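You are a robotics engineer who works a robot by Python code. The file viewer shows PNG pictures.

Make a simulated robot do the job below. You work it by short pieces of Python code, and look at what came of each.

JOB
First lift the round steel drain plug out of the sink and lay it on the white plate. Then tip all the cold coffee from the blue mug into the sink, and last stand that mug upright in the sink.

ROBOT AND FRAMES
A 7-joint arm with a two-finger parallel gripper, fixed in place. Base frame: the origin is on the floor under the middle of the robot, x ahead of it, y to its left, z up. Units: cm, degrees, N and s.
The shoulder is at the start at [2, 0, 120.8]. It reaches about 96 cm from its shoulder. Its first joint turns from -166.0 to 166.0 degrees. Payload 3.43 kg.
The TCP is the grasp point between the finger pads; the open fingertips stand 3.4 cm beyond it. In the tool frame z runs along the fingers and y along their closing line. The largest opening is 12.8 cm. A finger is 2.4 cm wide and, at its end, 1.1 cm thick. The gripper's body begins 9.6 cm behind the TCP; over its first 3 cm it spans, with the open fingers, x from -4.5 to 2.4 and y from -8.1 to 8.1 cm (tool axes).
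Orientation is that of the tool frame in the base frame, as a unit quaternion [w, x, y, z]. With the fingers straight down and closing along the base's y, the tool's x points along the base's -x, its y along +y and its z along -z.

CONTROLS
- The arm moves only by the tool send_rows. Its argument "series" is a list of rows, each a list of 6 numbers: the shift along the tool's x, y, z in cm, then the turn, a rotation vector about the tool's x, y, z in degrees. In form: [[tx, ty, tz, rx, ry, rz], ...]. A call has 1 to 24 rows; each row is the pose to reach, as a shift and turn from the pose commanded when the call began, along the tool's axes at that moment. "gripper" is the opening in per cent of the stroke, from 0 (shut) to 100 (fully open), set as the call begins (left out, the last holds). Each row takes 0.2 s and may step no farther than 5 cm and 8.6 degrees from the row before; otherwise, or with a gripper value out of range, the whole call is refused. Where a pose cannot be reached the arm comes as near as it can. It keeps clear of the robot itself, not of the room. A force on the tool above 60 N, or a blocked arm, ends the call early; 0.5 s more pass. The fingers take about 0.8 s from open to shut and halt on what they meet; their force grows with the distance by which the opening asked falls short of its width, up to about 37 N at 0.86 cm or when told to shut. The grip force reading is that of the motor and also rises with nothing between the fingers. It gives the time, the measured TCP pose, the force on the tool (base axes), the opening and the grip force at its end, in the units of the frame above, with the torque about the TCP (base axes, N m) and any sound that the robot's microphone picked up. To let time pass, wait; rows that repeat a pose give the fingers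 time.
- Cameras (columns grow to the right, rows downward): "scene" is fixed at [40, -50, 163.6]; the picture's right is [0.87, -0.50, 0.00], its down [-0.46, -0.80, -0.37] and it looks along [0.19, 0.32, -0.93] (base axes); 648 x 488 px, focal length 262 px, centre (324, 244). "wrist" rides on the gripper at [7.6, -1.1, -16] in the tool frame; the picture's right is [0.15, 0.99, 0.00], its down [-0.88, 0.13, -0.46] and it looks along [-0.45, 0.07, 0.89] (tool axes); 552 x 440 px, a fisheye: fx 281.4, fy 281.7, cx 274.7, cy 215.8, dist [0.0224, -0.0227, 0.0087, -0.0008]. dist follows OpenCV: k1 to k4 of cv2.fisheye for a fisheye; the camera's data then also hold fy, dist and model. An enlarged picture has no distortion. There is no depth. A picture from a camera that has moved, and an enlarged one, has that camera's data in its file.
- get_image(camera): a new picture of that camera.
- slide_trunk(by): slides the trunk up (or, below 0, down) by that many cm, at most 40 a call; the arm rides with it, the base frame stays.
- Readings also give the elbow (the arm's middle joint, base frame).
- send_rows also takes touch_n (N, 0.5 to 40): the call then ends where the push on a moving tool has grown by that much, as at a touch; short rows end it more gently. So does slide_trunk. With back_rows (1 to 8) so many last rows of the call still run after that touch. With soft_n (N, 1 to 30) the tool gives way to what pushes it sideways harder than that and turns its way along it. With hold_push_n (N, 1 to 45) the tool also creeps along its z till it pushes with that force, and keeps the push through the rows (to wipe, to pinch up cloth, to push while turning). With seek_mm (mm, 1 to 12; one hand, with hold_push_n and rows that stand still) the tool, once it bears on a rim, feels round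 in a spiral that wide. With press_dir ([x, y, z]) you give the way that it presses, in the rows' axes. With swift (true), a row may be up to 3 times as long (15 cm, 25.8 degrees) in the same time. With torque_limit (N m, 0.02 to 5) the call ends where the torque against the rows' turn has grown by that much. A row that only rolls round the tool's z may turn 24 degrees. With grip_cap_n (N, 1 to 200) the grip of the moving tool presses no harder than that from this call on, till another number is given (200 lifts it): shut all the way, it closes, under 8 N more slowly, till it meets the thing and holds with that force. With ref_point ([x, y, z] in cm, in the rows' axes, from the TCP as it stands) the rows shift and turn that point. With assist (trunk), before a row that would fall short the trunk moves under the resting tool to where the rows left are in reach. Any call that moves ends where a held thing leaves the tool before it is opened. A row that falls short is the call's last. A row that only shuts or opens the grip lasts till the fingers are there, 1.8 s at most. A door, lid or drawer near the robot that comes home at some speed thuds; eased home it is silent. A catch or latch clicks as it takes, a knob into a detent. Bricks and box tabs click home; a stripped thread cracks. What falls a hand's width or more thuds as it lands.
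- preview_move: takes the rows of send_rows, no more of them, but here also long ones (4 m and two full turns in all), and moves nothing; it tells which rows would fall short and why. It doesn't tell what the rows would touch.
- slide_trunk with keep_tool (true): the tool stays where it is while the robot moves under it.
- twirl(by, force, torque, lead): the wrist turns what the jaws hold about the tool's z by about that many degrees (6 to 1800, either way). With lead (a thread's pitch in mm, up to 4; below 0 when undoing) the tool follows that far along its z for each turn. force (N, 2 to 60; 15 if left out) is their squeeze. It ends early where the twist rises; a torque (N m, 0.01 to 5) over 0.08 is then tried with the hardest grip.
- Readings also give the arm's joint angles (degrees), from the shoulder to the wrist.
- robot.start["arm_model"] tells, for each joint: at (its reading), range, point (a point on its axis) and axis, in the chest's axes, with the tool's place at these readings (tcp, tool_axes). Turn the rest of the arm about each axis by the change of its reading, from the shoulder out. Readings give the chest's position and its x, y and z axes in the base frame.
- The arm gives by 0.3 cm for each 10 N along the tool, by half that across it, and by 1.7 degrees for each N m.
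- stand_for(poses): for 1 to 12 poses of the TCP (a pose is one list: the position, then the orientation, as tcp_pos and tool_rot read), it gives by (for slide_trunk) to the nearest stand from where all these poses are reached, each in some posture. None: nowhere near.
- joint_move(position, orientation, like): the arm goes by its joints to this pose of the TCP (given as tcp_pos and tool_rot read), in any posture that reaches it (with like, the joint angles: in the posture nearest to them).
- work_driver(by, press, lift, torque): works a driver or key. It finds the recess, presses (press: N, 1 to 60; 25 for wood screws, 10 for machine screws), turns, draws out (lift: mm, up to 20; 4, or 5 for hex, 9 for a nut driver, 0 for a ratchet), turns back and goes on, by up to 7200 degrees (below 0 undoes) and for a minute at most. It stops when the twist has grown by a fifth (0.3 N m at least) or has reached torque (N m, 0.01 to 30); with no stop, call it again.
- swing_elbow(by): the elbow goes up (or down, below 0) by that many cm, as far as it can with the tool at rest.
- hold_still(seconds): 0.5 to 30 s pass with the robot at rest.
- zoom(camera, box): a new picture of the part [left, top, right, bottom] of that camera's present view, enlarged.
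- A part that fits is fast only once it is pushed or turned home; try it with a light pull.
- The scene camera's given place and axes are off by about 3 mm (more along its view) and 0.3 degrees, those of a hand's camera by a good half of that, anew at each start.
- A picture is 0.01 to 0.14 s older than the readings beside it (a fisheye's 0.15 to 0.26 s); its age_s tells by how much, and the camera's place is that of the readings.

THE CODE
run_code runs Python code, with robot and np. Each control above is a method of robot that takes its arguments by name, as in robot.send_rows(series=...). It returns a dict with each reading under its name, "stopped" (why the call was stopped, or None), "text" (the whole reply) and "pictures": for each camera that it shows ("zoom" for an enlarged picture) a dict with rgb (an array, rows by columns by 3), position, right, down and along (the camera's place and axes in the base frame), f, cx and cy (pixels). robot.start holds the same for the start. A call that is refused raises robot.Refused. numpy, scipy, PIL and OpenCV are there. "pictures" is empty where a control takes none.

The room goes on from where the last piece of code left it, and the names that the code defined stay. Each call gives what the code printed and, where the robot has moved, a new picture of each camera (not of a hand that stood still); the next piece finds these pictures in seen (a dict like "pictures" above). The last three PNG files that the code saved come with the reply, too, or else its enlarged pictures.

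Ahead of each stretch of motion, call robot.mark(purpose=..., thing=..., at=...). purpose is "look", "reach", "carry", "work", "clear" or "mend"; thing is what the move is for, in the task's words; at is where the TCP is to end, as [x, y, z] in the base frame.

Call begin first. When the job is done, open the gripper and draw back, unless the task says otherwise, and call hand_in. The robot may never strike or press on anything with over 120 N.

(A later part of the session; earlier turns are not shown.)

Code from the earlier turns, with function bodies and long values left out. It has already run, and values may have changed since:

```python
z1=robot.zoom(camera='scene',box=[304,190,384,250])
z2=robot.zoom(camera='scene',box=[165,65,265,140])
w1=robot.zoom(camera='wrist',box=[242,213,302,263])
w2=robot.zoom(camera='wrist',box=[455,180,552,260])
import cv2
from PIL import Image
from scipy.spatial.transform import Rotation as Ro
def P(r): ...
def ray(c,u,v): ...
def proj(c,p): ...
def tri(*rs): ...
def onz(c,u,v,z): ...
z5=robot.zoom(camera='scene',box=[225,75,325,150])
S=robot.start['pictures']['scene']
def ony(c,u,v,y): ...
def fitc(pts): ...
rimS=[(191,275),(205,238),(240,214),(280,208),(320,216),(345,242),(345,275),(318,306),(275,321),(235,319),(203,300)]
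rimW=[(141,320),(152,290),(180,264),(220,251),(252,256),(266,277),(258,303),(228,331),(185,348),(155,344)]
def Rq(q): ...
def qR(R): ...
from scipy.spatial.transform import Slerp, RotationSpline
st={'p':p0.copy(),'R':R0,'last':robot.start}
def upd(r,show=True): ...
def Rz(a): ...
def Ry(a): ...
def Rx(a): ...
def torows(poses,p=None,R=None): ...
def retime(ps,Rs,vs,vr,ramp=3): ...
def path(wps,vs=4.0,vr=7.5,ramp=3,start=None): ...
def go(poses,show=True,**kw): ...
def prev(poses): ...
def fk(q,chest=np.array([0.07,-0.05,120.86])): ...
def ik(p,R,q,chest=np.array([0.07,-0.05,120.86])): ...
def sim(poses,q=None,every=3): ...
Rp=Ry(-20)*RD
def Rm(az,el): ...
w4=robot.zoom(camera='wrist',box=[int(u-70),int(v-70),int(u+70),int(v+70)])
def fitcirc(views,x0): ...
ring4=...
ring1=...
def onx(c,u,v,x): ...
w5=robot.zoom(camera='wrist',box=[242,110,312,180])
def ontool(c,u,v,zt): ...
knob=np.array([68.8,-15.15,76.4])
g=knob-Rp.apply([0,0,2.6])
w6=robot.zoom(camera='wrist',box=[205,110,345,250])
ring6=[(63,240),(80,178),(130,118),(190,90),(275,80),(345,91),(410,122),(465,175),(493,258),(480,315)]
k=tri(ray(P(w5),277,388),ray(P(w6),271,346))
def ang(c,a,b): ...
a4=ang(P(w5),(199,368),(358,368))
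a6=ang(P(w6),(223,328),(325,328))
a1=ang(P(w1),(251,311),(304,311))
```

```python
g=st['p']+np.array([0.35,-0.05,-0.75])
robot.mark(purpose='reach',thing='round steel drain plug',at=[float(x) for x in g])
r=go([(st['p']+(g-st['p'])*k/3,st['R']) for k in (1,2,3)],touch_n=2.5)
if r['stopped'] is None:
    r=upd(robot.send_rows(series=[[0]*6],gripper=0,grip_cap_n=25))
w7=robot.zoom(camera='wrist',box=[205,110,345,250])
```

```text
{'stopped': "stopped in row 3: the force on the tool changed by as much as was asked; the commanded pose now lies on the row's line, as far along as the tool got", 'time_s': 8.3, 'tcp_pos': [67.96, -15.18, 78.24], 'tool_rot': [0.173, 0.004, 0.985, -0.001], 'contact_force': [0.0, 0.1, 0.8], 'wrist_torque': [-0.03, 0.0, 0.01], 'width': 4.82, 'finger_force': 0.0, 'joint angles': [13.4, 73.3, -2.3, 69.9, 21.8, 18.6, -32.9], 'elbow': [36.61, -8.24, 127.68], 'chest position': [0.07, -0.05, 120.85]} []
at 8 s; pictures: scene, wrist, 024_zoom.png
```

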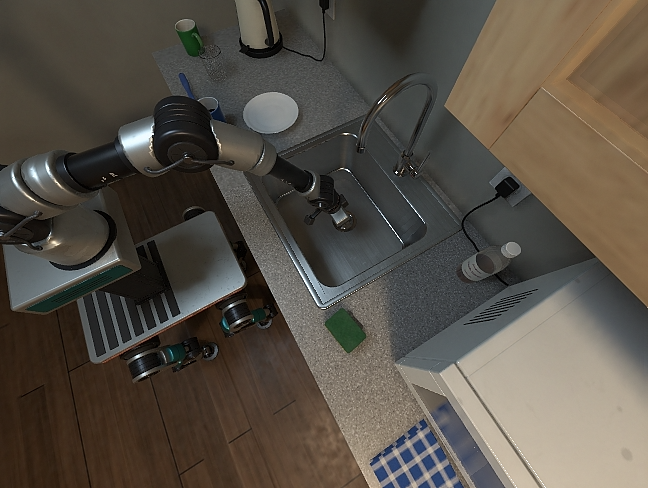

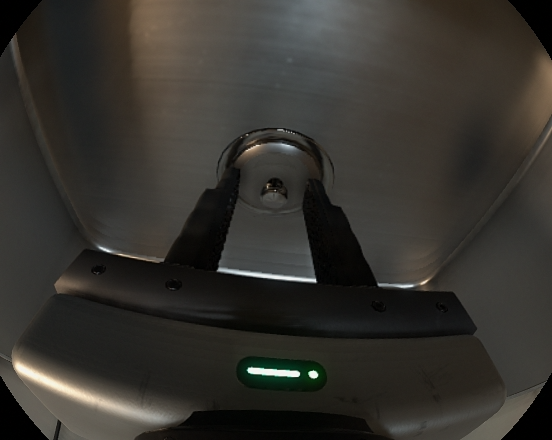

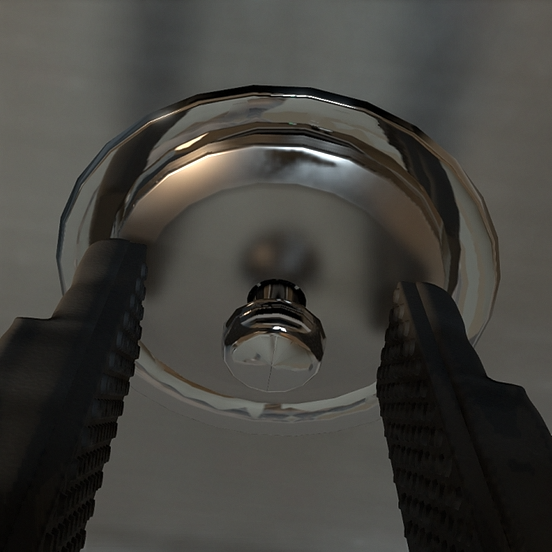

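```python
r=upd(robot.send_rows(series=[[0]*6],gripper=0,grip_cap_n=30))
gp=st['p'].copy()
w8=robot.zoom(camera='wrist',box=[205,110,345,250])
```

```text
{'stopped': None, 'time_s': 9.5, 'tcp_pos': [67.95, -15.16, 78.25], 'tool_rot': [0.173, 0.003, 0.985, -0.002], 'contact_force': [-0.7, -0.3, 0.3], 'wrist_torque': [0.04, 0.01, 0.03], 'width': 1.98, 'finger_force': 28.1, 'joint angles': [13.1, 73.3, -2.7, 69.9, 21.8, 18.7, -32.6], 'elbow': [36.74, -8.39, 127.53], 'chest position': [0.07, -0.06, 120.86]} []
at 10 s; pictures: scene, wrist, 027_zoom.png
```

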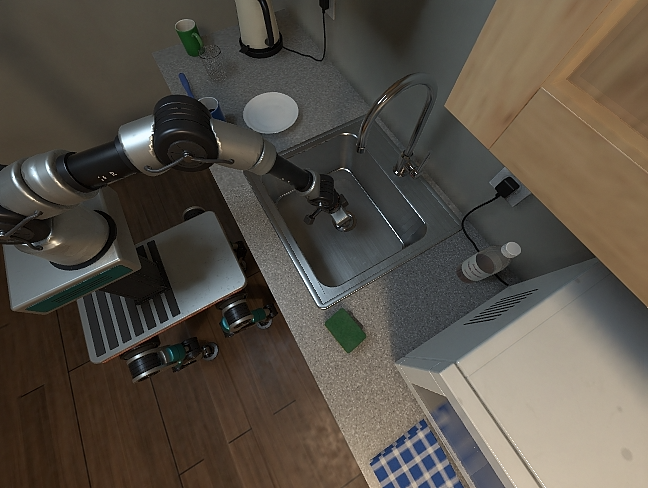

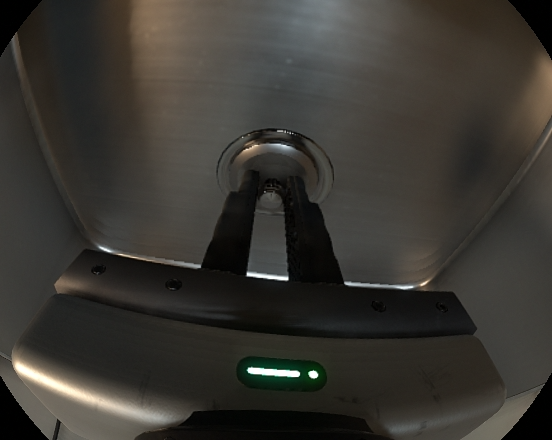

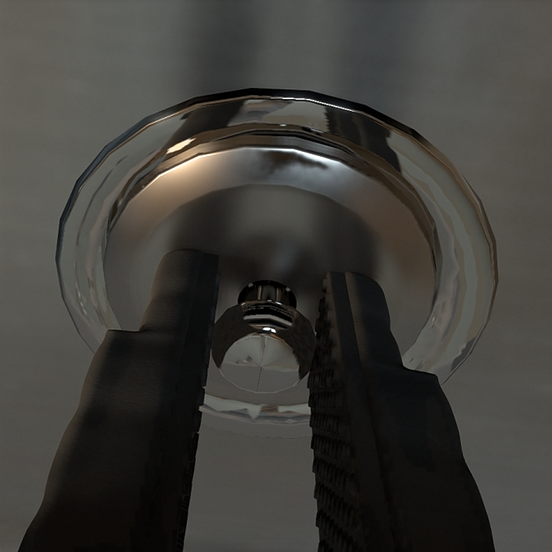

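```python
robot.mark(purpose='carry',thing='round steel drain plug',at=[62.5,29.8,96.5])
r=go([(gp+[0,0,h],st['R']) for h in (0.3,0.8,1.5,2.5,3.8,5.2,6.2)])
w9=robot.zoom(camera='wrist',box=[205,90,345,230])
z9=robot.zoom(camera='scene',box=[314,185,384,238])
```

```text
{'stopped': None, 'time_s': 11.4, 'tcp_pos': [68.14, -14.9, 84.55], 'tool_rot': [0.172, 0.003, 0.985, -0.002], 'contact_force': [0.4, 0.5, 0.4], 'wrist_torque': [-0.01, 0.01, -0.01], 'width': 1.98, 'finger_force': 27.8, 'joint angles': [12.1, 65.2, -3.9, 74.8, 21.1, 21.9, -31.1], 'elbow': [35.35, -7.31, 132.85], 'chest position': [0.08, -0.05, 120.85]} []
at 11 s; pictures: scene, wrist, 030_zoom.png, 031_zoom.png
```

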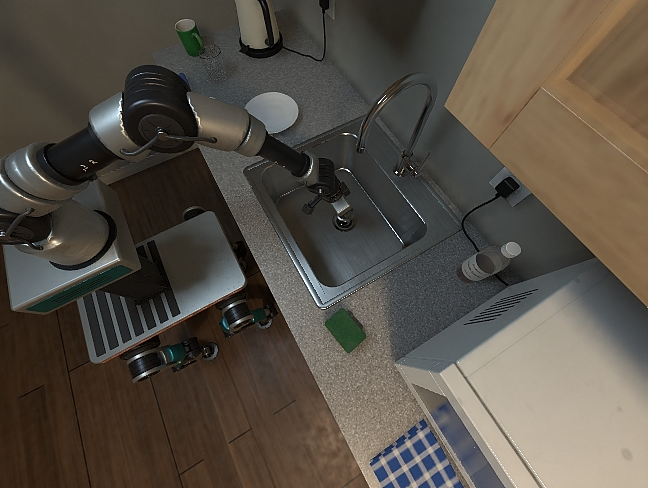

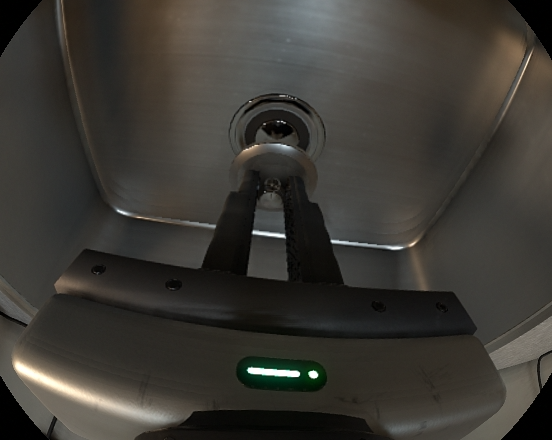

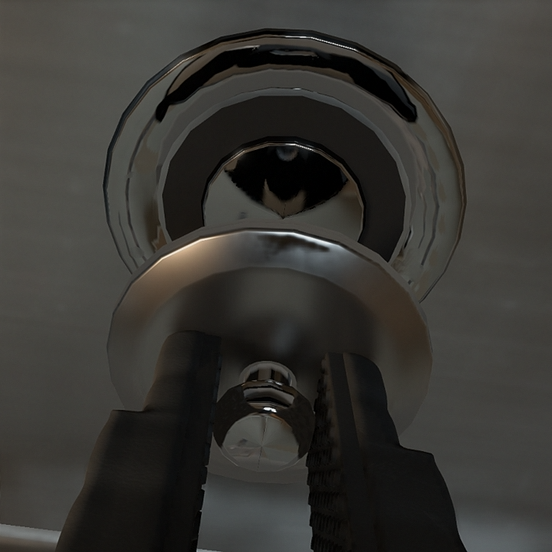

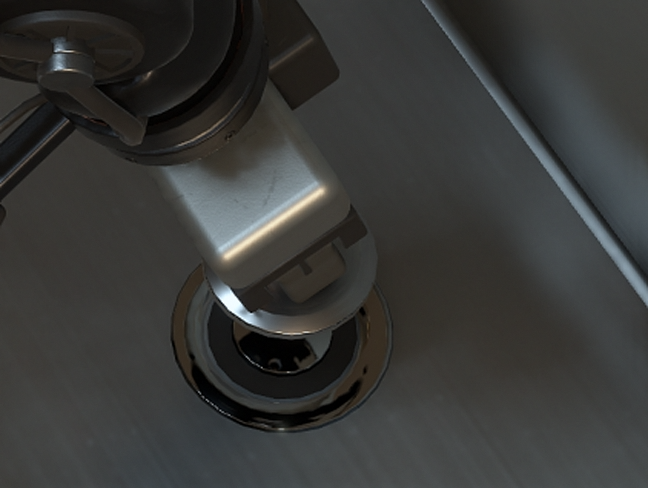

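```python
B=path([((63.5,-9,96),Rp),((62.3,8,103.5),Rp),((62.4,25,103),Rp),((62.5,29.8,100),Rp)])
print(len(B));sim(B)
r=go(B)
z10=robot.zoom(camera='scene',box=[190,50,330,155])
```

```text
16
0 [ 67.6 -14.6  85.7] [ 12.  63.  -4.  77.  21.  21. -31.] 0.0 elb [ 35.  -7. 134.] wr [ 59. -14. 109.]
3 [ 63.9 -10.3  94.6] [  7.  47.  -6.  93.  21.  22. -28.] 0.0 elb [ 31.  -4. 143.] wr [ 55. -10. 118.]
6 [ 62.6  -0.7 101.3] [ -9.  38. -13.  98.  19.  26. -15.] 0.0 elb [ 27.   3. 147.] wr [ 54.  -1. 125.]
9 [ 62.3  10.9 103.5] [-26.  38. -20.  95.  16.  29.   0.] 0.0 elb [ 25.  10. 147.] wr [ 54.  11. 127.]
12 [ 62.4  22.8 103.1] [-40.  44. -24.  86.  14.  35.  14.] 0.0 elb [ 24.  16. 144.] wr [ 54.  23. 127.]
15 [ 62.5  29.8 100. ] [-45.  52. -24.  78.  14.  37.  22.] 0.0 elb [ 25.  20. 141.] wr [ 54.  30. 124.]
{'stopped': None, 'time_s': 15.2, 'tcp_pos': [62.21, 29.6, 99.72], 'tool_rot': [0.176, 0.0, 0.984, 0.0], 'contact_force': [-1.5, -0.8, -0.1], 'wrist_torque': [0.04, 0.02, 0.0], 'width': 1.98, 'finger_force': 28.0, 'joint angles': [-44.6, 51.2, -24.0, 78.7, 13.8, 35.6, 21.8], 'elbow': [24.52, 20.19, 140.52], 'chest position': [0.07, -0.05, 120.88]} []
at 15 s; pictures: scene, wrist, 034_zoom.png
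```

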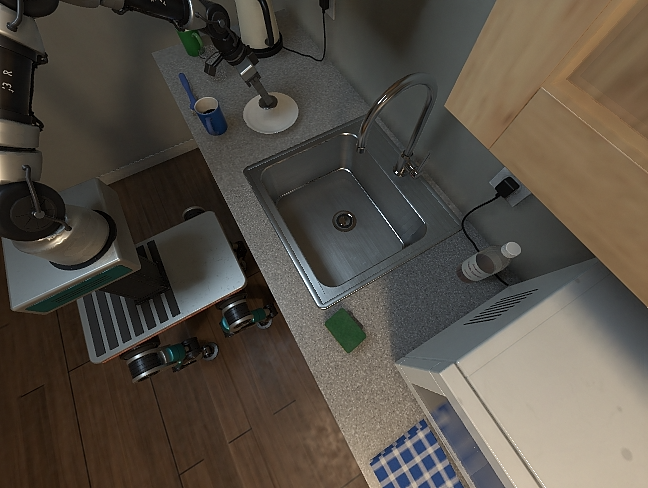

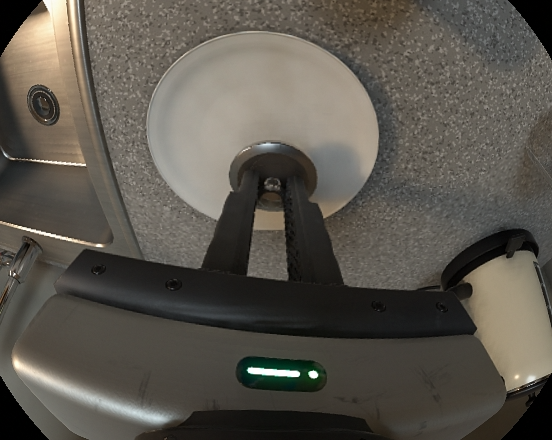

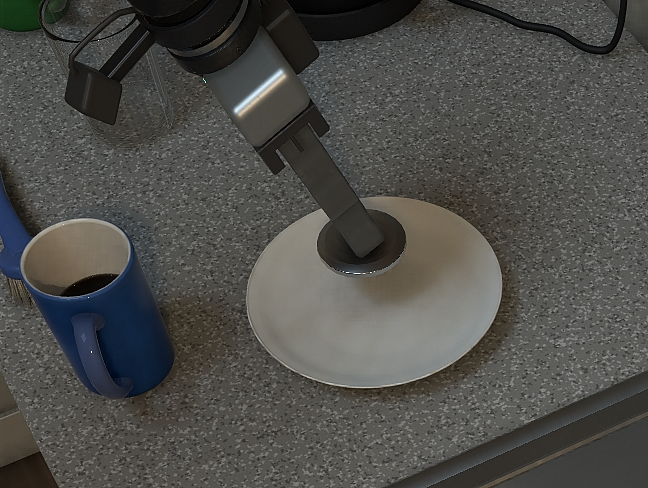

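```python
Wp=seen['wrist']
plW=[(147,130),(160,82),(200,45),(262,31),(320,46),(362,85),(379,135),(362,185),(180,198),(155,165)]
plS=[(118,255),(150,178),(230,125),(310,112),(400,132),(460,185),(477,240),(450,305),(380,360),(280,380),(190,360),(135,312)]
print(fitcirc([(Wp,plW),(P(z5),plS)],[63,29,92,10]))
print('drain',tri(ray(Wp,43.5,105),ray(P(w4),278,222),ray(P(z1),327.5,254)))
print('plug',onz(P(z10),362,242,st['p'][2]-3.9))
```

```text
(array([62.93, 28.16, 93.35,  9.9 ]), np.float64(0.22659023762214275))
drain (array([ 69.17, -14.9 ,  73.28]), [0.08, 0.4, 0.45])
plug [63.52 30.26 95.82]
at 15 s; pictures: none, as the robot has not moved
```

```python
for z in (91,92,93):
    print(z,[fitc(np.array([onz(c,u,v,z) for u,v in uv]))[:2] for c,uv in [(Wp,plW),(P(z5),plS)]])
t=np.array([62.6,29.0,94.3])
robot.mark(purpose='carry',thing='round steel drain plug',at=[62.6,29.0,95.7])
r=go(path([((62.6,29.0,97.6),Rp),(t,Rp)],vs=0.45,ramp=1),touch_n=3.5)
z11=robot.zoom(camera='scene',box=[225,75,325,150])
```

```text
91 [(array([64.06, 27.89]), np.float64(10.804648465093257)), (array([63.84, 30.87]), np.float64(10.311030712471394))]
92 [(array([63.37, 27.92]), np.float64(10.295715423873695)), (array([63.51, 29.76]), np.float64(10.169005496046303))]
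93 [(array([62.68, 27.94]), np.float64(9.78678238265385)), (array([63.18, 28.65]), np.float64(10.026980279621066))]
{'stopped': "stopped in row 12: the force on the tool changed by as much as was asked; the commanded pose now lies on the row's line, as far along as the tool got", 'time_s': 18.1, 'tcp_pos': [62.84, 28.99, 95.92], 'tool_rot': [0.176, 0.0, 0.984, 0.0], 'contact_force': [0.3, 0.7, 0.2], 'wrist_torque': [0.01, -0.03, 0.03], 'width': 1.98, 'finger_force': 28.2, 'joint angles': [-42.9, 54.9, -22.5, 78.5, 14.5, 31.9, 21.2], 'elbow': [26.09, 20.37, 138.59], 'chest position': [0.07, -0.05, 120.88]} []
at 18 s; pictures: scene, wrist, 037_zoom.png
```

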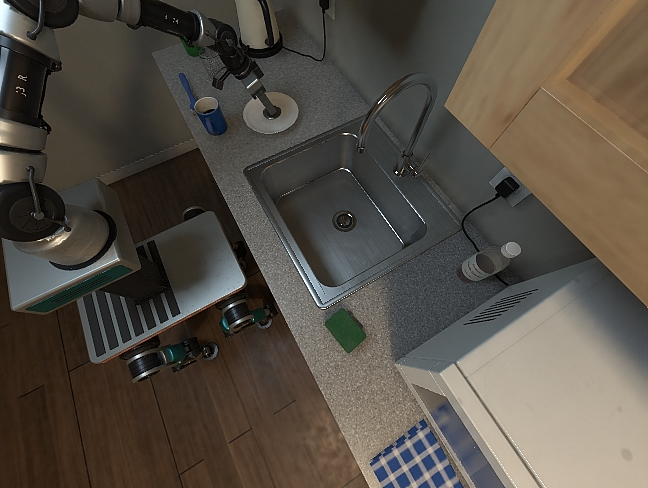

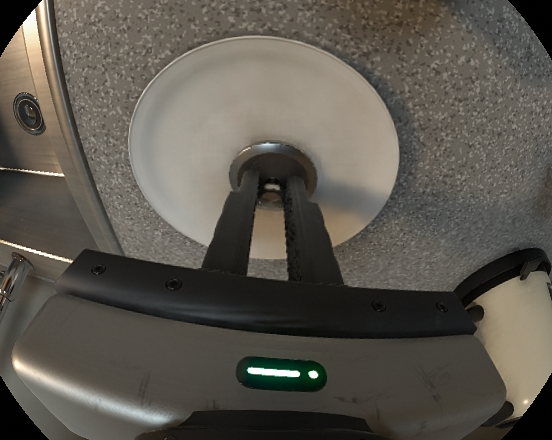

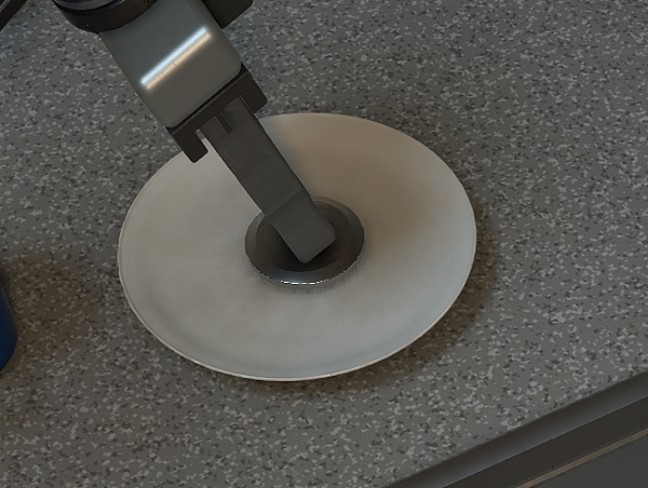

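```python
z12=robot.zoom(camera='scene',box=[178,90,244,140])
def bright(c,name,g=0.6,marks=()):
    im=(255*(c['rgb']/255.)**g).astype(np.uint8).copy()
    for pts,col in marks:
        for u,v in proj(c,np.array(pts)): cv2.circle(im,(int(round(u)),int(round(v))),1,col,-1)
    Image.fromarray(im).save(name)
def circ(cx,cy,z,r,n=36): return [(cx+r*np.cos(a),cy+r*np.sin(a),z) for a in np.linspace(0,2*np.pi,n,endpoint=False)]
for z in (100,100.5,101,101.5):
    print(z,fitc(np.array([onz(P(z2),u,v,z) for u,v in rimS]))[:2])
bright(P(z12),'mug.png',marks=[(circ(43.71,32.75,101,3.93),(255,0,0)),(circ(43.71,32.75,90.6,3.93),(0,255,0))])
bright(P(w2),'mugw.png',marks=[(circ(43.4,31.62,101,3.82),(255,0,0)),(circ(43.4,31.62,90.6,3.82),(0,255,0))])
```

```text
100 (array([43.77, 34.07]), np.float64(3.9921129358727367))
100.5 (array([43.74, 33.41]), np.float64(3.9607284002138097))
101 (array([43.71, 32.75]), np.float64(3.929343864554489))
101.5 (array([43.68, 32.09]), np.float64(3.897959328894796))
at 18 s; pictures: mug.png, mugw.png
```

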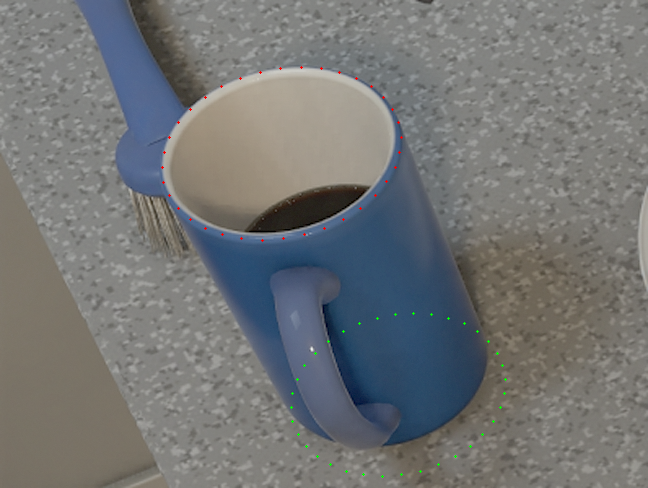

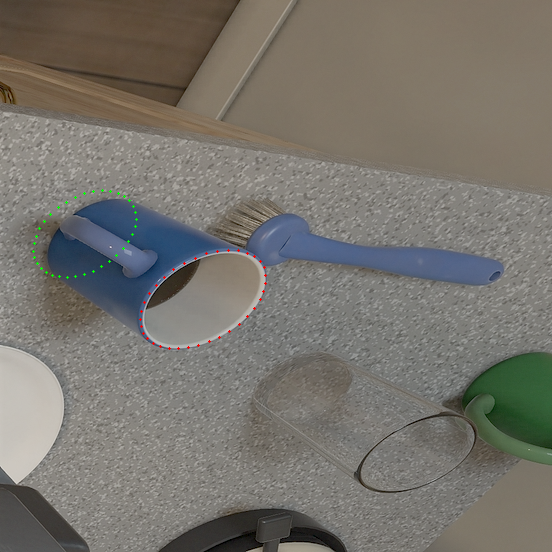

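```python
def oncyl(c,u,v,cx,cy,r):
    o,d=ray(c,u,v);a=d[:2]@d[:2];e=o[:2]-[cx,cy];b=e@d[:2];t=(-b-np.sqrt(b*b-a*(e@e-r*r)))/a
    p=o+t*d;return p,np.degrees(np.arctan2(p[1]-cy,p[0]-cx))
print(oncyl(P(z12),318,286,43.77,34.07,4),oncyl(P(z12),378,420,43.77,34.07,3.9),oncyl(P(w2),142,262,43.81,32.88,3.9))
def handpts(w):
    L=[]
    for s in (-1,1):
        for z in np.arange(-9.6,3.5,1):
            for x in (-1.2,1.2):
                for y in (w/2,w/2+(1.1 if z>0.5 else 1.7)): L.append((x,s*y,z))
    for z in (-9.6,-12,-14.5):
        for x in (-4.5,-1,2.4):
            for y in np.linspace(-8.1,8.1,7): L.append((x,y,z))
    for x in (6,10.2):
        for y in (-3.2,1):
            for z in (-14.5,-19): L.append((x,y,z))
    for z,r in ((-17,4.5),(-21,5.5),(-25,6.5),(-29,5)):
        for a in np.arange(0,6.28,0.52): L.append((r*np.cos(a),r*np.sin(a),z))
    return np.array(L)
def dcyl(p,cx,cy,r,z1):
    a=np.hypot(p[:,0]-cx,p[:,1]-cy)-r;b=p[:,2]-z1
    return np.where((a>0)&(b>0),np.hypot(a,b),np.maximum(a,b)).min()
tap=np.array([(70.8,-15,z) for z in np.arange(111,117.3,1)]+[(80.1-9.3*np.cos(a),-15,117.2+9.3*np.sin(a)) for a in np.linspace(0,np.pi,20)])
def dsink(p):
    ins=np.minimum(np.minimum(p[:,0]-48.3,84.8-p[:,0]),np.minimum(p[:,1]+38,8-p[:,1]))-np.clip(91.3-p[:,2],0,None)*0.13
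    up=p[:,2]-91.3
    return np.minimum(np.where((ins>0)&(up>0),np.hypot(ins,up),np.maximum(ins,up)),p[:,2]-73.8).min()
def clear(poses,w,extra=None,obs={}):
    H=handpts(w) if extra is None else extra;out={}
    for i,(p,R) in enumerate(poses):
        q=p+R.apply(H)
        d={'tap':np.linalg.norm(q[:,None]-tap[None],axis=2).min()-1.4,'sink':dsink(q),'plate':dcyl(q,63.5,29,10.2,92.3)}
        for k,o in obs.items(): d[k]=dcyl(q,*o)
        for k,v in d.items():
            if k not in out or v<out[k][0]: out[k]=(round(float(v),1),i)
    print(out)
Rg=Rm(68,40);mg=np.array([43.8,33.4,95.3]);pre=mg-Rg.apply([0,0,14.5])
sl=Slerp([0,1],Ro.concatenate([st['R'],Rg]))
C=path([(st['p']+[-0.6,-0.4,4.5],st['R']),((52,24.5,108),sl(0.5)),(pre,Rg)])
print(len(C),pre);qc=sim(C);clear(C[3:],11,obs={'mug':(43.8,33.4,4,100),'handle':(41.5,28.4,1.7,99),'glass':(53,58,4.5,104),'plug':(64,29,1,94)});prev(C)
```

```text
(array([42.73, 30.21, 97.98]), np.float64(-105.00359480310357)) (array([42.54, 30.37, 91.96]), np.float64(-108.4317253363741)) (array([42.33, 29.27, 98.05]), np.float64(-112.34263050961566))
20 [ 39.64  23.1  104.62]
0 [62.7 28.9 97.2] [-43.  54. -23.  79.  14.  33.  21.] 0.02 elb [ 26.  20. 140.] wr [ 54.  29. 121.]
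3 [ 60.6  27.7 103.3] [-41.  45. -23.  82.  19.  41.  26.] 0.0 elb [ 24.  17. 144.] wr [ 54.  26. 127.]
6 [ 57.   26.  106.6] [-37.  38. -21.  89.  29.  45.  34.] 0.0 elb [ 22.  14. 147.] wr [ 53.  21. 131.]
9 [ 52.8  24.7 108. ] [-33.  30. -19. 100.  41.  45.  39.] 0.0 elb [ 21.  10. 150.] wr [ 50.  16. 131.]
12 [ 48.7  23.9 107.8] [-27.  25. -16. 112.  57.  42.  40.] 0.0 elb [ 19.   8. 152.] wr [ 45.  11. 129.]
15 [ 44.3  23.3 106.9] [-22.  21. -12. 126.  78.  41.  35.] 0.0 elb [ 18.   5. 153.] wr [ 40.   7. 126.]
18 [ 40.2  23.1 105. ] [-18.  22.  -9. 139. 103.  45.  25.] 0.0 elb [ 18.   5. 153.] wr [ 33.   5. 121.]
19 [ 39.6  23.1 104.6] [-18.  22.  -9. 140. 106.  46.  24.] 0.0 elb [ 18.   5. 153.] wr [ 32.   5. 121.]
{'tap': (30.0, 9), 'sink': (7.7, 0), 'plate': (6.7, 0), 'mug': (5.6, 11), 'handle': (4.2, 12), 'glass': (19.8, 0), 'plug': (7.7, 0)}
every row is in reach
at 18 s; pictures: scene, wrist
```

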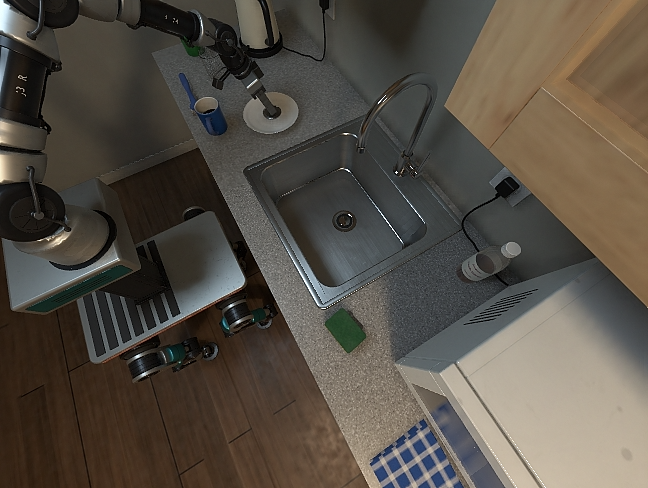

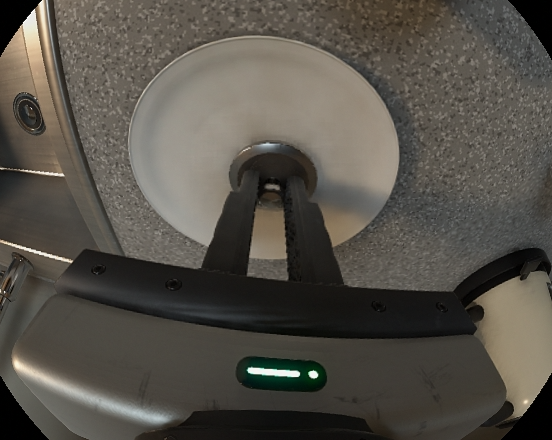

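```python
robot.mark(purpose='clear',thing='round steel drain plug',at=[float(x) for x in st['p']])
upd(robot.send_rows(series=[[0]*6],gripper=35))
Rg=Rm(74,40);pre=mg-Rg.apply([0,0,13.5])
sl=Slerp([0,1],Ro.concatenate([st['R'],Rg]))
C=path([(st['p']+[-0.6,-0.4,4.5],st['R']),((52.5,24.5,107.5),sl(0.5)),(pre,Rg)])
clear(C[3:],11,obs={'mug':(43.8,33.4,4,100),'handle':(41.9,28.2,1.7,99),'glass':(53,58,4.5,104),'plug':(64,29,1,94)})
robot.mark(purpose='reach',thing='blue mug',at=[float(x) for x in mg])
r=go(C,gripper=88)
wa=robot.get_image(camera='wrist')['pictures']['wrist']
u,v=proj(wa,mg)[0];print(u,v)
w10=robot.zoom(camera='wrist',box=[int(u-100),int(v-100),int(u+100),int(v+100)])
z13=robot.zoom(camera='scene',box=[170,60,320,172])
```

```text
{'stopped': None, 'time_s': 18.9, 'tcp_pos': [62.63, 28.92, 95.87], 'tool_rot': [0.176, 0.0, 0.984, 0.0], 'contact_force': [1.3, 0.5, 0.1], 'wrist_torque': [0.04, -0.03, 0.01], 'width': 4.44, 'finger_force': 0.0, 'joint angles': [-43.0, 54.8, -22.5, 78.6, 14.5, 31.8, 21.2], 'elbow': [25.96, 20.54, 138.77], 'chest position': [0.07, -0.05, 120.88]} []
{'tap': (28.6, 10), 'sink': (7.5, 0), 'plate': (6.5, 0), 'mug': (5.1, 11), 'handle': (3.6, 12), 'glass': (19.8, 0), 'plug': (7.4, 0)}
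{'stopped': None, 'time_s': 23.3, 'tcp_pos': [41.17, 23.42, 104.2], 'tool_rot': [-0.254, 0.726, 0.545, 0.335], 'contact_force': [-0.1, -0.7, -0.6], 'wrist_torque': [0.02, 0.02, -0.04], 'width': 11.26, 'finger_force': 0.0, 'joint angles': [-16.7, 25.5, -9.2, 134.3, 96.6, 48.0, 28.0], 'elbow': [19.9, 4.75, 151.92], 'chest position': [-0.06, 0.03, 120.91]} []
272.99373367814 153.55237965123837
at 23 s; pictures: scene, wrist, 045_zoom.png, 046_zoom.png
```

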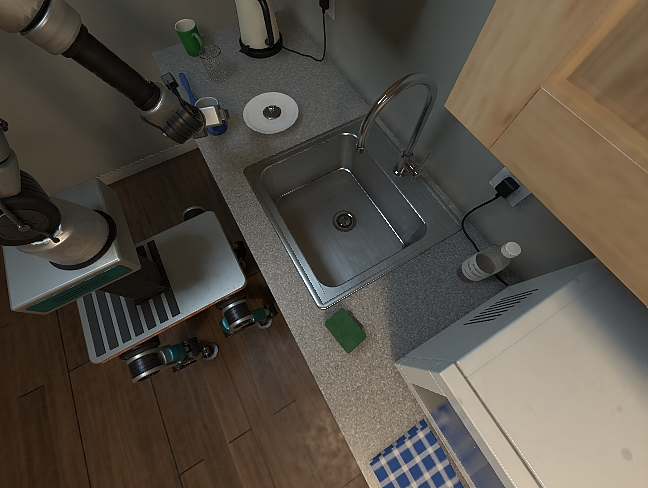

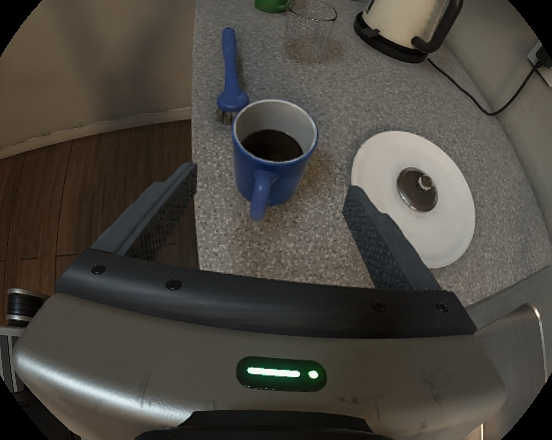

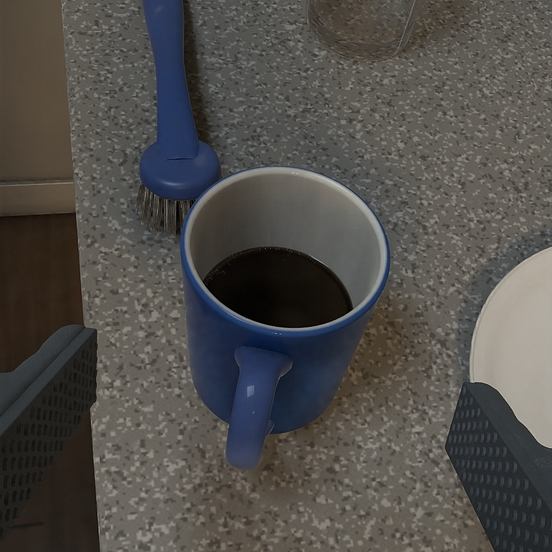

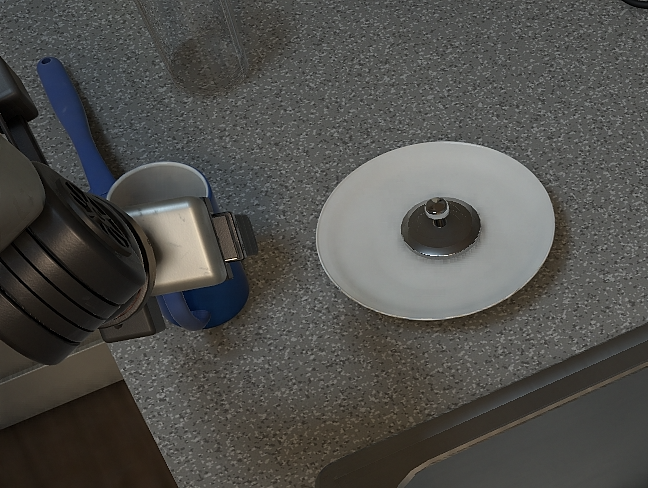

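```python
rim10=[(180,245),(192,205),(230,175),(280,166),(330,177),(370,207),(390,255),(378,295),(340,324),(290,335),(240,323),(198,290)]
bot10=[(195,388),(210,411),(228,424),(280,433),(305,426),(328,407)]
for z in (99,99.5,100,100.5):
    print(z,[fitc(np.array([onz(c,u,v,z) for u,v in uv]))[:2] for c,uv in [(P(w10),rim10),(P(w2),rimW),(P(z2),rimS)]])
for z in (90,90.5,91):
    print(z,fitc(np.array([onz(P(w10),u,v,z) for u,v in bot10]))[:2])
cof=[(205,280),(225,259),(265,247),(305,254),(335,276),(351,305)]
for z in (94,95,96):
    print('coffee',z,fitc(np.array([onz(P(w10),u,v,z) for u,v in cof]))[:2])
print('brush',onz(P(w10),165,232,90.6),onz(P(w10),140,215,91))
print(P(w10)['position']-st['R'].apply([7.6,-1.1,-15.85]),st['p'],fk(st['last']['joint angles'],np.array(st['last']['chest position']))[0])
```

```text
99 [(array([43.76, 33.8 ]), np.float64(4.2150742275238215)), (array([44.21, 34.13]), np.float64(3.9998496016584304)), (array([43.83, 35.39]), np.float64(4.054882007191749))]
99.5 [(array([43.63, 33.4 ]), np.float64(4.115521222622662)), (array([44.01, 33.51]), np.float64(3.9541683590630883)), (array([43.8 , 34.73]), np.float64(4.023497471533032))]
100 [(array([43.49, 32.99]), np.float64(4.015968217721697)), (array([43.81, 32.88]), np.float64(3.9084871164676214)), (array([43.77, 34.07]), np.float64(3.9921129358727367))]
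100.5 [(array([43.36, 32.59]), np.float64(3.916415212819664)), (array([43.6 , 32.25]), np.float64(3.8628058738721727)), (array([43.74, 33.41]), np.float64(3.9607284002138097))]
90 (array([43.6 , 33.46]), np.float64(3.9486441543801405))
90.5 (array([43.51, 33.18]), np.float64(3.883204244627714))
91 (array([43.42, 32.9 ]), np.float64(3.8177643348776273))
coffee 94 (array([43.85, 34.17]), np.float64(3.6881481129961458))
coffee 95 (array([43.63, 33.5 ]), np.float64(3.5472177303828865))
coffee 96 (array([43.41, 32.83]), np.float64(3.406287347768734))
brush [39.41 42.17 90.6 ] [38.18 43.12 91.  ]
[ 41.06  23.2  104.12] [ 41.17  23.42 104.2 ] [ 41.05  23.41 104.2 ]
at 23 s; pictures: none, as the robot has not moved
```

```python
mg=np.array([43.6,33.15,95.5])
robot.mark(purpose='reach',thing='blue mug',at=[float(x) for x in mg])
r=go(path([(mg,Rg)],vs=2.5,ramp=3))
if r['stopped'] is None and np.linalg.norm(r['contact_force'])<3:
    r=upd(robot.send_rows(series=[[0]*6],gripper=0,grip_cap_n=35))
w11=robot.zoom(camera='wrist',box=[160,60,390,290])
z14=robot.zoom(camera='scene',box=[165,80,265,155])
```

```text
{'stopped': None, 'time_s': 25.3, 'tcp_pos': [43.6, 33.38, 95.6], 'tool_rot': [-0.257, 0.723, 0.545, 0.337], 'contact_force': [0.4, -1.2, -0.5], 'wrist_torque': [0.0, 0.0, 0.06], 'width': 11.26, 'finger_force': 0.0, 'joint angles': [-24.5, 43.1, -2.4, 122.7, 116.7, 43.8, 17.7], 'elbow': [26.83, 11.06, 144.68], 'chest position': [-0.05, 0.03, 120.91]} []
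{'stopped': None, 'time_s': 26.3, 'tcp_pos': [43.48, 33.44, 95.53], 'tool_rot': [-0.257, 0.724, 0.545, 0.336], 'contact_force': [-0.3, -0.6, 0.0], 'wrist_torque': [-0.03, 0.1, -0.01], 'width': 7.74, 'finger_force': 37.5, 'joint angles': [-24.4, 43.1, -2.4, 122.7, 116.3, 43.8, 18.2], 'elbow': [26.95, 11.03, 144.94], 'chest position': [-0.05, 0.03, 120.91]} []
at 26 s; pictures: scene, wrist, 050_zoom.png, 051_zoom.png
```

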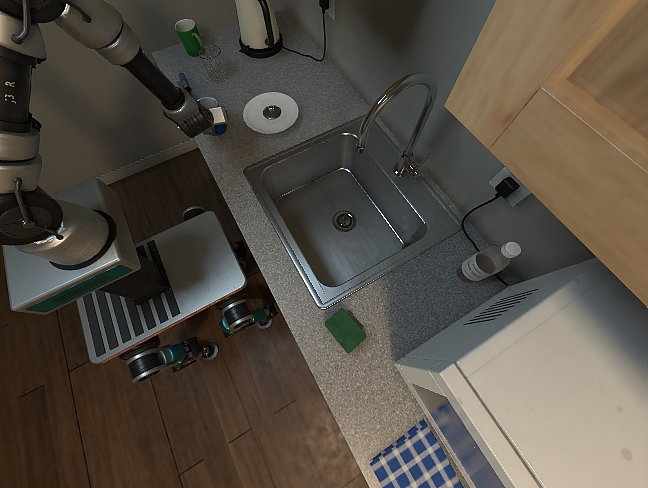

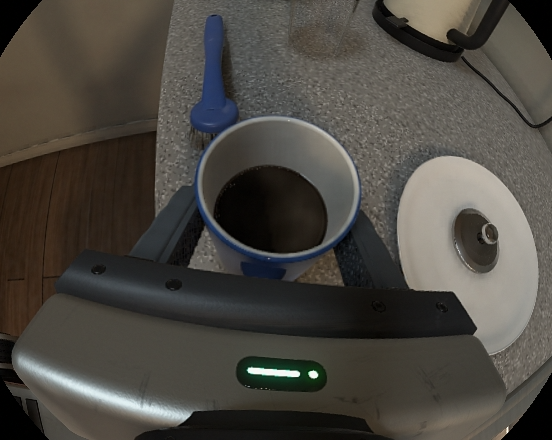

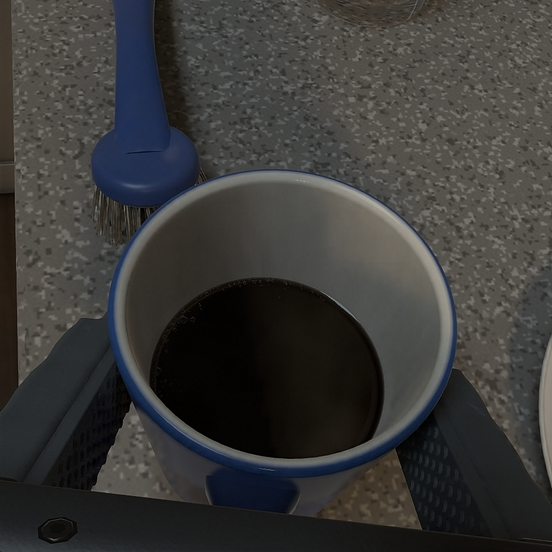

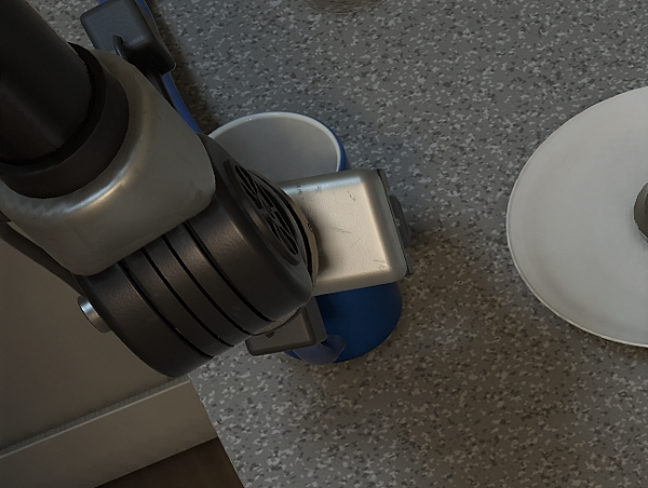

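```python
rim11=[(108,320),(125,250),(180,195),(270,169),(350,186),(420,238),(457,325),(442,395),(385,453),(290,478),(200,455),(135,402)]
for z in (99.5,100,100.5):
    print(z,[fitc(np.array([onz(c,u,v,z) for u,v in uv]))[:2] for c,uv in [(P(w10),rim10),(P(w11),rim11)]])
print('microwave',onz(S,395,362,118),onz(S,597,258,118),'bottle',onz(S,468,272,90.6))
pg,Rg0=st['p'].copy(),st['R']
mc=np.array([43.5,33.2])
fw=np.array([np.cos(np.radians(74)),np.sin(np.radians(74))])
lip_t=Rg0.inv().apply(np.r_[mc+3.95*fw,100.1]-pg);print('lip in tool',lip_t)
mugpts=Rg0.inv().apply(np.array(circ(*mc,100.1,4,16)+circ(*mc,90.6,3.9,16)+[(*(mc-7.2*fw),z) for z in (92,98)])-pg)
ALL=np.vstack([handpts(7.8),mugpts])
Rs=Rm(90,40)
D=path([(pg+[0.4,-1,4],Rg0),((49,18,102),Rm(80,40)),((57,-4,100),Rm(88,40)),((59,-15,92),Rs)],vs=3.2,ramp=5)
print(len(D));qd=sim(D);clear(D[4:],7.8,ALL)
def pourpose(th):
    R=Rm(90,40+th);l0=np.array([59,-15,92])+Rs.apply(lip_t);l1=np.array([59.5,-16.5,84.5])
    s=np.clip(th/45,0,1);s=np.sin(s*np.pi/2)
    l=l0+(l1-l0)*s+np.array([0,0,0.5])*np.clip((th-85)/30,0,1)
    return l-R.apply(lip_t),R
PP=[pourpose(t) for t in np.arange(0,121,5)]
qp=sim(PP,qd);clear(PP,7.8,ALL)
prev(D[3::4]+PP[::2])
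```

```text
99.5 [(array([43.63, 33.4 ]), np.float64(4.115521222622662)), (array([43.34, 33.31]), np.float64(4.30786988914295))]
100 [(array([43.49, 32.99]), np.float64(4.015968217721697)), (array([43.22, 33.04]), np.float64(4.131462440775602))]
100.5 [(array([43.36, 32.59]), np.float64(3.916415212819664)), (array([43.1 , 32.76]), np.float64(3.9550549924080296))]
microwave [ 48.78 -57.33 118.  ] [ 91.04 -61.65 118.  ] bottle [ 86.07 -52.97  90.6 ]
lip in tool [ 5.9   0.06 -0.08]
22
0 [43.5 33.4 96.2] [-24.  42.  -2. 123. 116.  44.  19.] 0.01 elb [ 26.  11. 145.] wr [ 38.  15. 112.]
3 [ 44.6  30.6 100.5] [-21.  36.  -4. 124. 104.  44.  28.] 0.0 elb [ 24.   8. 148.] wr [ 40.  12. 117.]
6 [ 47.7  21.7 101.9] [-12.  36.  -9. 119.  86.  53.  33.] 0.0 elb [ 26.   4. 148.] wr [ 44.   3. 118.]
9 [ 51.   12.7 101.9] [ -4.  41. -14. 109.  74.  64.  35.] 0.0 elb [ 28.   1. 146.] wr [ 48.  -6. 118.]
12 [ 54.5   3.9 101.2] [  4.  49. -18.  95.  66.  74.  36.] 0.0 elb [ 31.  -3. 142.] wr [ 53. -15. 117.]
15 [57.3 -5.1 99.7] [ 12.  59. -20.  77.  61.  85.  37.] 0.0 elb [ 34.  -8. 137.] wr [ 57. -24. 116.]
18 [ 58.7 -12.3  94.7] [ 20.  72. -20.  58.  60.  91.  38.] 0.01 elb [ 35. -13. 129.] wr [ 58. -32. 111.]
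21 [ 59. -15.  92.] [ 23.  79. -20.  48.  59.  93.  39.] 0.0 elb [ 35. -15. 125.] wr [ 59. -34. 108.]
{'tap': (4.3, 11), 'sink': (4.3, 17), 'plate': (5.5, 0)}
0 [ 59. -15.  92.] [ 23.  79. -20.  48.  59.  93.  39.] 0.0 elb [ 35. -15. 125.] wr [ 59. -34. 108.]
3 [ 59.2 -18.7  87.1] [ 20.  79. -25.  50.  56.  83.  38.] 0.0 elb [ 35. -13. 124.] wr [ 59. -33. 108.]
6 [ 59.4 -21.3  84. ] [ 14.  78. -31.  56.  53.  70.  38.] 0.0 elb [ 36. -10. 125.] wr [ 59. -30. 108.]
9 [ 59.4 -22.4  83.9] [  4.  75. -37.  65.  50.  57.  41.] 0.0 elb [ 37.  -5. 128.] wr [ 59. -25. 109.]
12 [ 59.4 -22.3  85.4] [ -7.  73. -44.  74.  46.  48.  48.] 0.0 elb [ 37.   2. 129.] wr [ 59. -18. 110.]
15 [ 59.4 -21.9  86.9] [-19.  77. -53.  78.  41.  42.  59.] 0.0 elb [ 36.   9. 127.] wr [ 59. -11. 110.]
18 [ 59.4 -21.1  88.3] [-30.  85. -62.  79.  36.  41.  71.] 0.0 elb [ 35.  15. 122.] wr [ 59.  -5. 108.]
21 [ 59.4 -19.9  89.6] [-38.  96. -71.  77.  32.  46.  84.] 0.0 elb [ 32.  19. 116.] wr [ 59.   1. 104.]
24 [ 59.4 -18.6  90.5] [-42. 107. -78.  72.  26.  54.  96.] 0.0 elb [ 30.  20. 110.] wr [59.  5. 99.]
{'tap': (3.6, 13), 'sink': (1.9, 24), 'plate': (9.5, 24)}
every row is in reach
at 26 s; pictures: scene, wrist
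```

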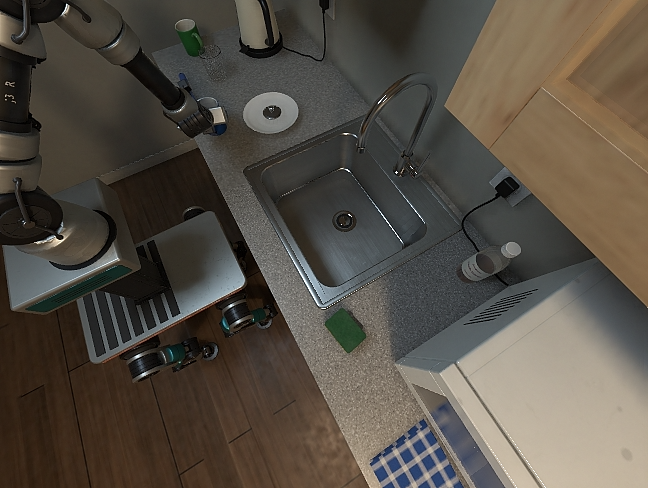

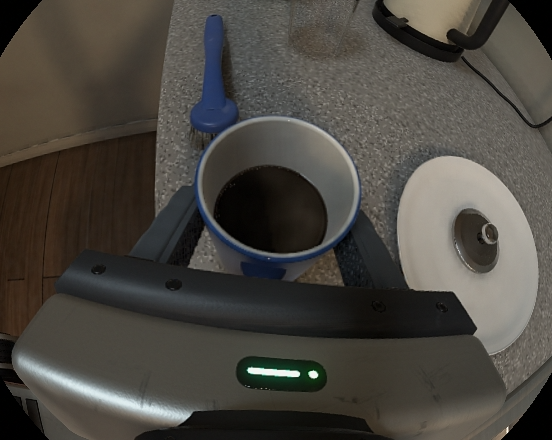

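```python
mc=np.array([43.3,32.95])
lip_t=Rg0.inv().apply(np.r_[mc+3.95*fw,100.5]-pg)
mugpts=Rg0.inv().apply(np.array(circ(*mc,100.5,4,16)+circ(*mc,90.6,3.9,16)+[(*(mc-7.2*fw),z) for z in (92,98)])-pg)
ALL=np.vstack([handpts(7.8),mugpts])
ps=np.array([58.7,-14,91.5])
D=path([(pg+[0.3,-0.8,4],Rg0),((48.5,18,101.5),Rm(80,40)),((55.5,-2,99),Rm(88,40)),(ps,Rs)],vs=3.0,ramp=5)
print(len(D));clear(D[4:],7.8,ALL)
robot.mark(purpose='carry',thing='blue mug',at=[float(x) for x in ps])
r=go(D)
z15=robot.zoom(camera='scene',box=[165,60,465,320])
```

```text
23
{'tap': (5.5, 12), 'sink': (3.7, 18), 'plate': (5.6, 1)}
{'stopped': None, 'time_s': 31.3, 'tcp_pos': [58.63, -14.05, 91.57], 'tool_rot': [-0.297, 0.64, 0.643, 0.298], 'contact_force': [0.1, 0.6, -4.9], 'wrist_torque': [0.0, -0.02, -0.03], 'width': 7.74, 'finger_force': 36.6, 'joint angles': [21.6, 77.0, -20.2, 52.1, 59.6, 91.8, 37.4], 'elbow': [34.73, -14.88, 125.57], 'chest position': [0.08, 0.06, 120.72]} []
at 31 s; pictures: scene, wrist, 056_zoom.png
```

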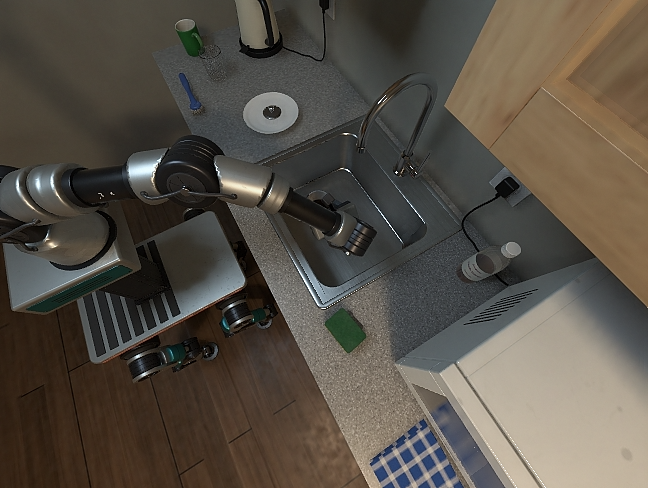

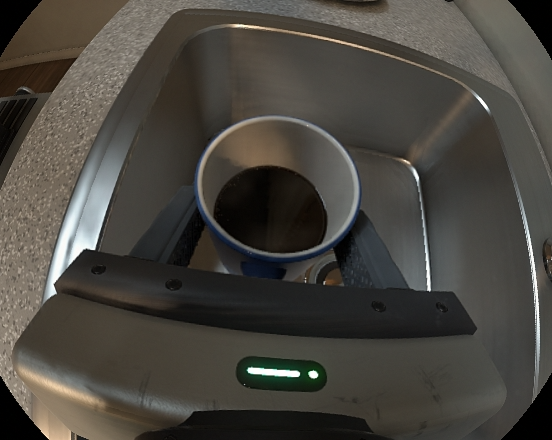

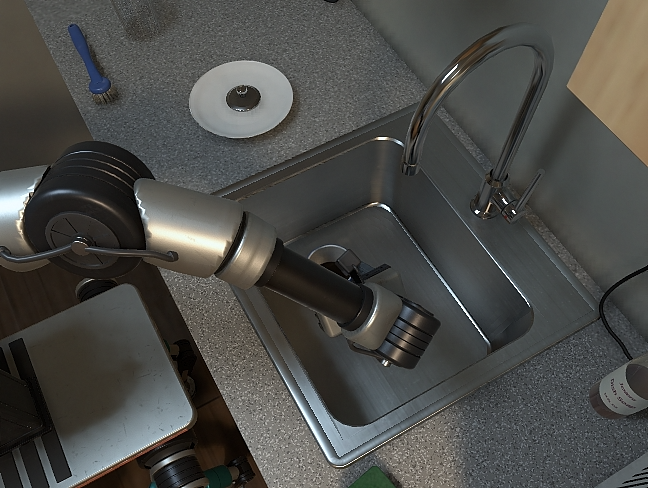

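```python
l0=st['p']+Rs.apply(lip_t)
def pourpose(th):
    R=Rm(90,40+th);l1=np.array([59.2,-16.0,84.5])
    s=np.sin(np.clip(th/45,0,1)*np.pi/2)
    l=l0+(l1-l0)*s+np.array([0,0,1.5])*np.clip((th-90)/25,0,1)
    return l-R.apply(lip_t),R
th1=[2,6,12,18,24,30,36,41,45,48]+list(np.arange(50,77,2.0))
th2=list(np.arange(78,93,2.0))+[95,98,102,106,110,113,115]
P1=[pourpose(t) for t in th1];P2=[pourpose(t) for t in th2]
clear(P1+P2,7.8,ALL)
robot.mark(purpose='work',thing='cold coffee in the blue mug',at=[float(x) for x in P2[-1][0]])
r=go(P1)
```

```text
{'tap': (3.8, 18), 'sink': (2.6, 3), 'plate': (11.9, 38)}
{'stopped': None, 'time_s': 36.5, 'tcp_pos': [59.32, -21.63, 86.46], 'tool_rot': [0.158, 0.691, 0.688, -0.157], 'contact_force': [-0.3, 0.1, -2.9], 'wrist_torque': [0.01, 0.05, 0.02], 'width': 7.73, 'finger_force': 36.7, 'joint angles': [-20.4, 77.8, -53.8, 78.8, 42.0, 41.6, 59.1], 'elbow': [36.23, 10.06, 126.47], 'chest position': [0.1, -0.14, 120.83]} []
at 37 s; pictures: scene, wrist
```

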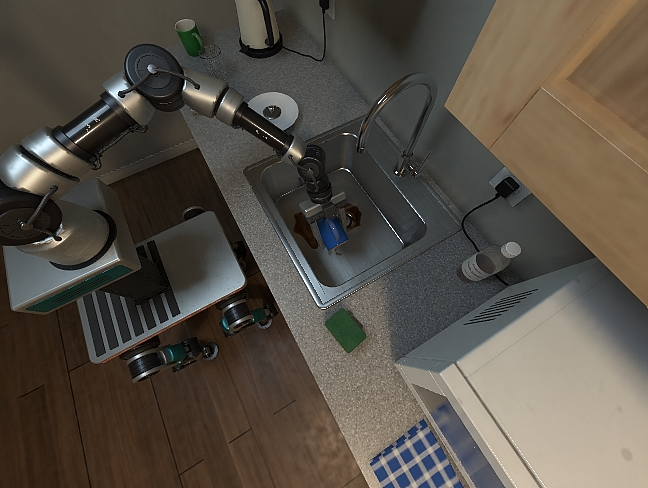

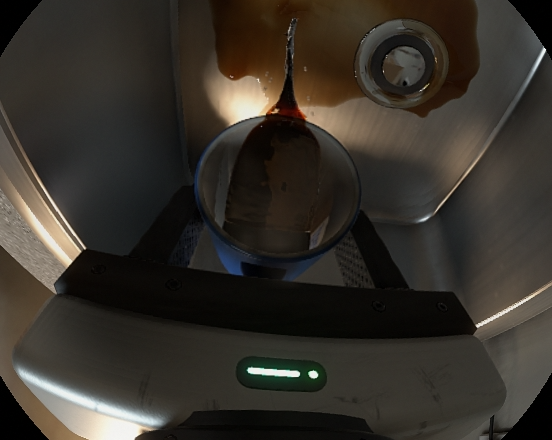

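```python
r=go(P2)
if r['stopped'] is None: r=upd(robot.hold_still(seconds=2))
w12=robot.zoom(camera='wrist',box=[170,60,390,280])
bright(P(w12),'empty.png',g=0.5)
```

```text
{'stopped': None, 'time_s': 42.9, 'tcp_pos': [59.31, -19.01, 91.34], 'tool_rot': [0.378, 0.596, 0.597, -0.381], 'contact_force': [0.9, -0.3, -3.6], 'wrist_torque': [0.03, 0.01, -0.01], 'width': 7.73, 'finger_force': 37.1, 'joint angles': [-42.2, 102.9, -76.9, 75.9, 29.6, 50.8, 89.8], 'elbow': [30.05, 20.95, 111.9], 'chest position': [0.03, -0.08, 120.7]} []
{'stopped': None, 'time_s': 44.9, 'tcp_pos': [59.31, -19.03, 91.34], 'tool_rot': [0.378, 0.595, 0.597, -0.381], 'contact_force': [0.3, 0.1, -2.9], 'wrist_torque': [-0.01, -0.02, 0.0], 'width': 7.73, 'finger_force': 37.1, 'joint angles': [-42.1, 102.8, -76.9, 75.8, 29.5, 50.8, 89.8], 'elbow': [30.34, 20.86, 111.93], 'chest position': [0.03, -0.08, 120.71]} []
at 45 s; pictures: scene, wrist, empty.png
```

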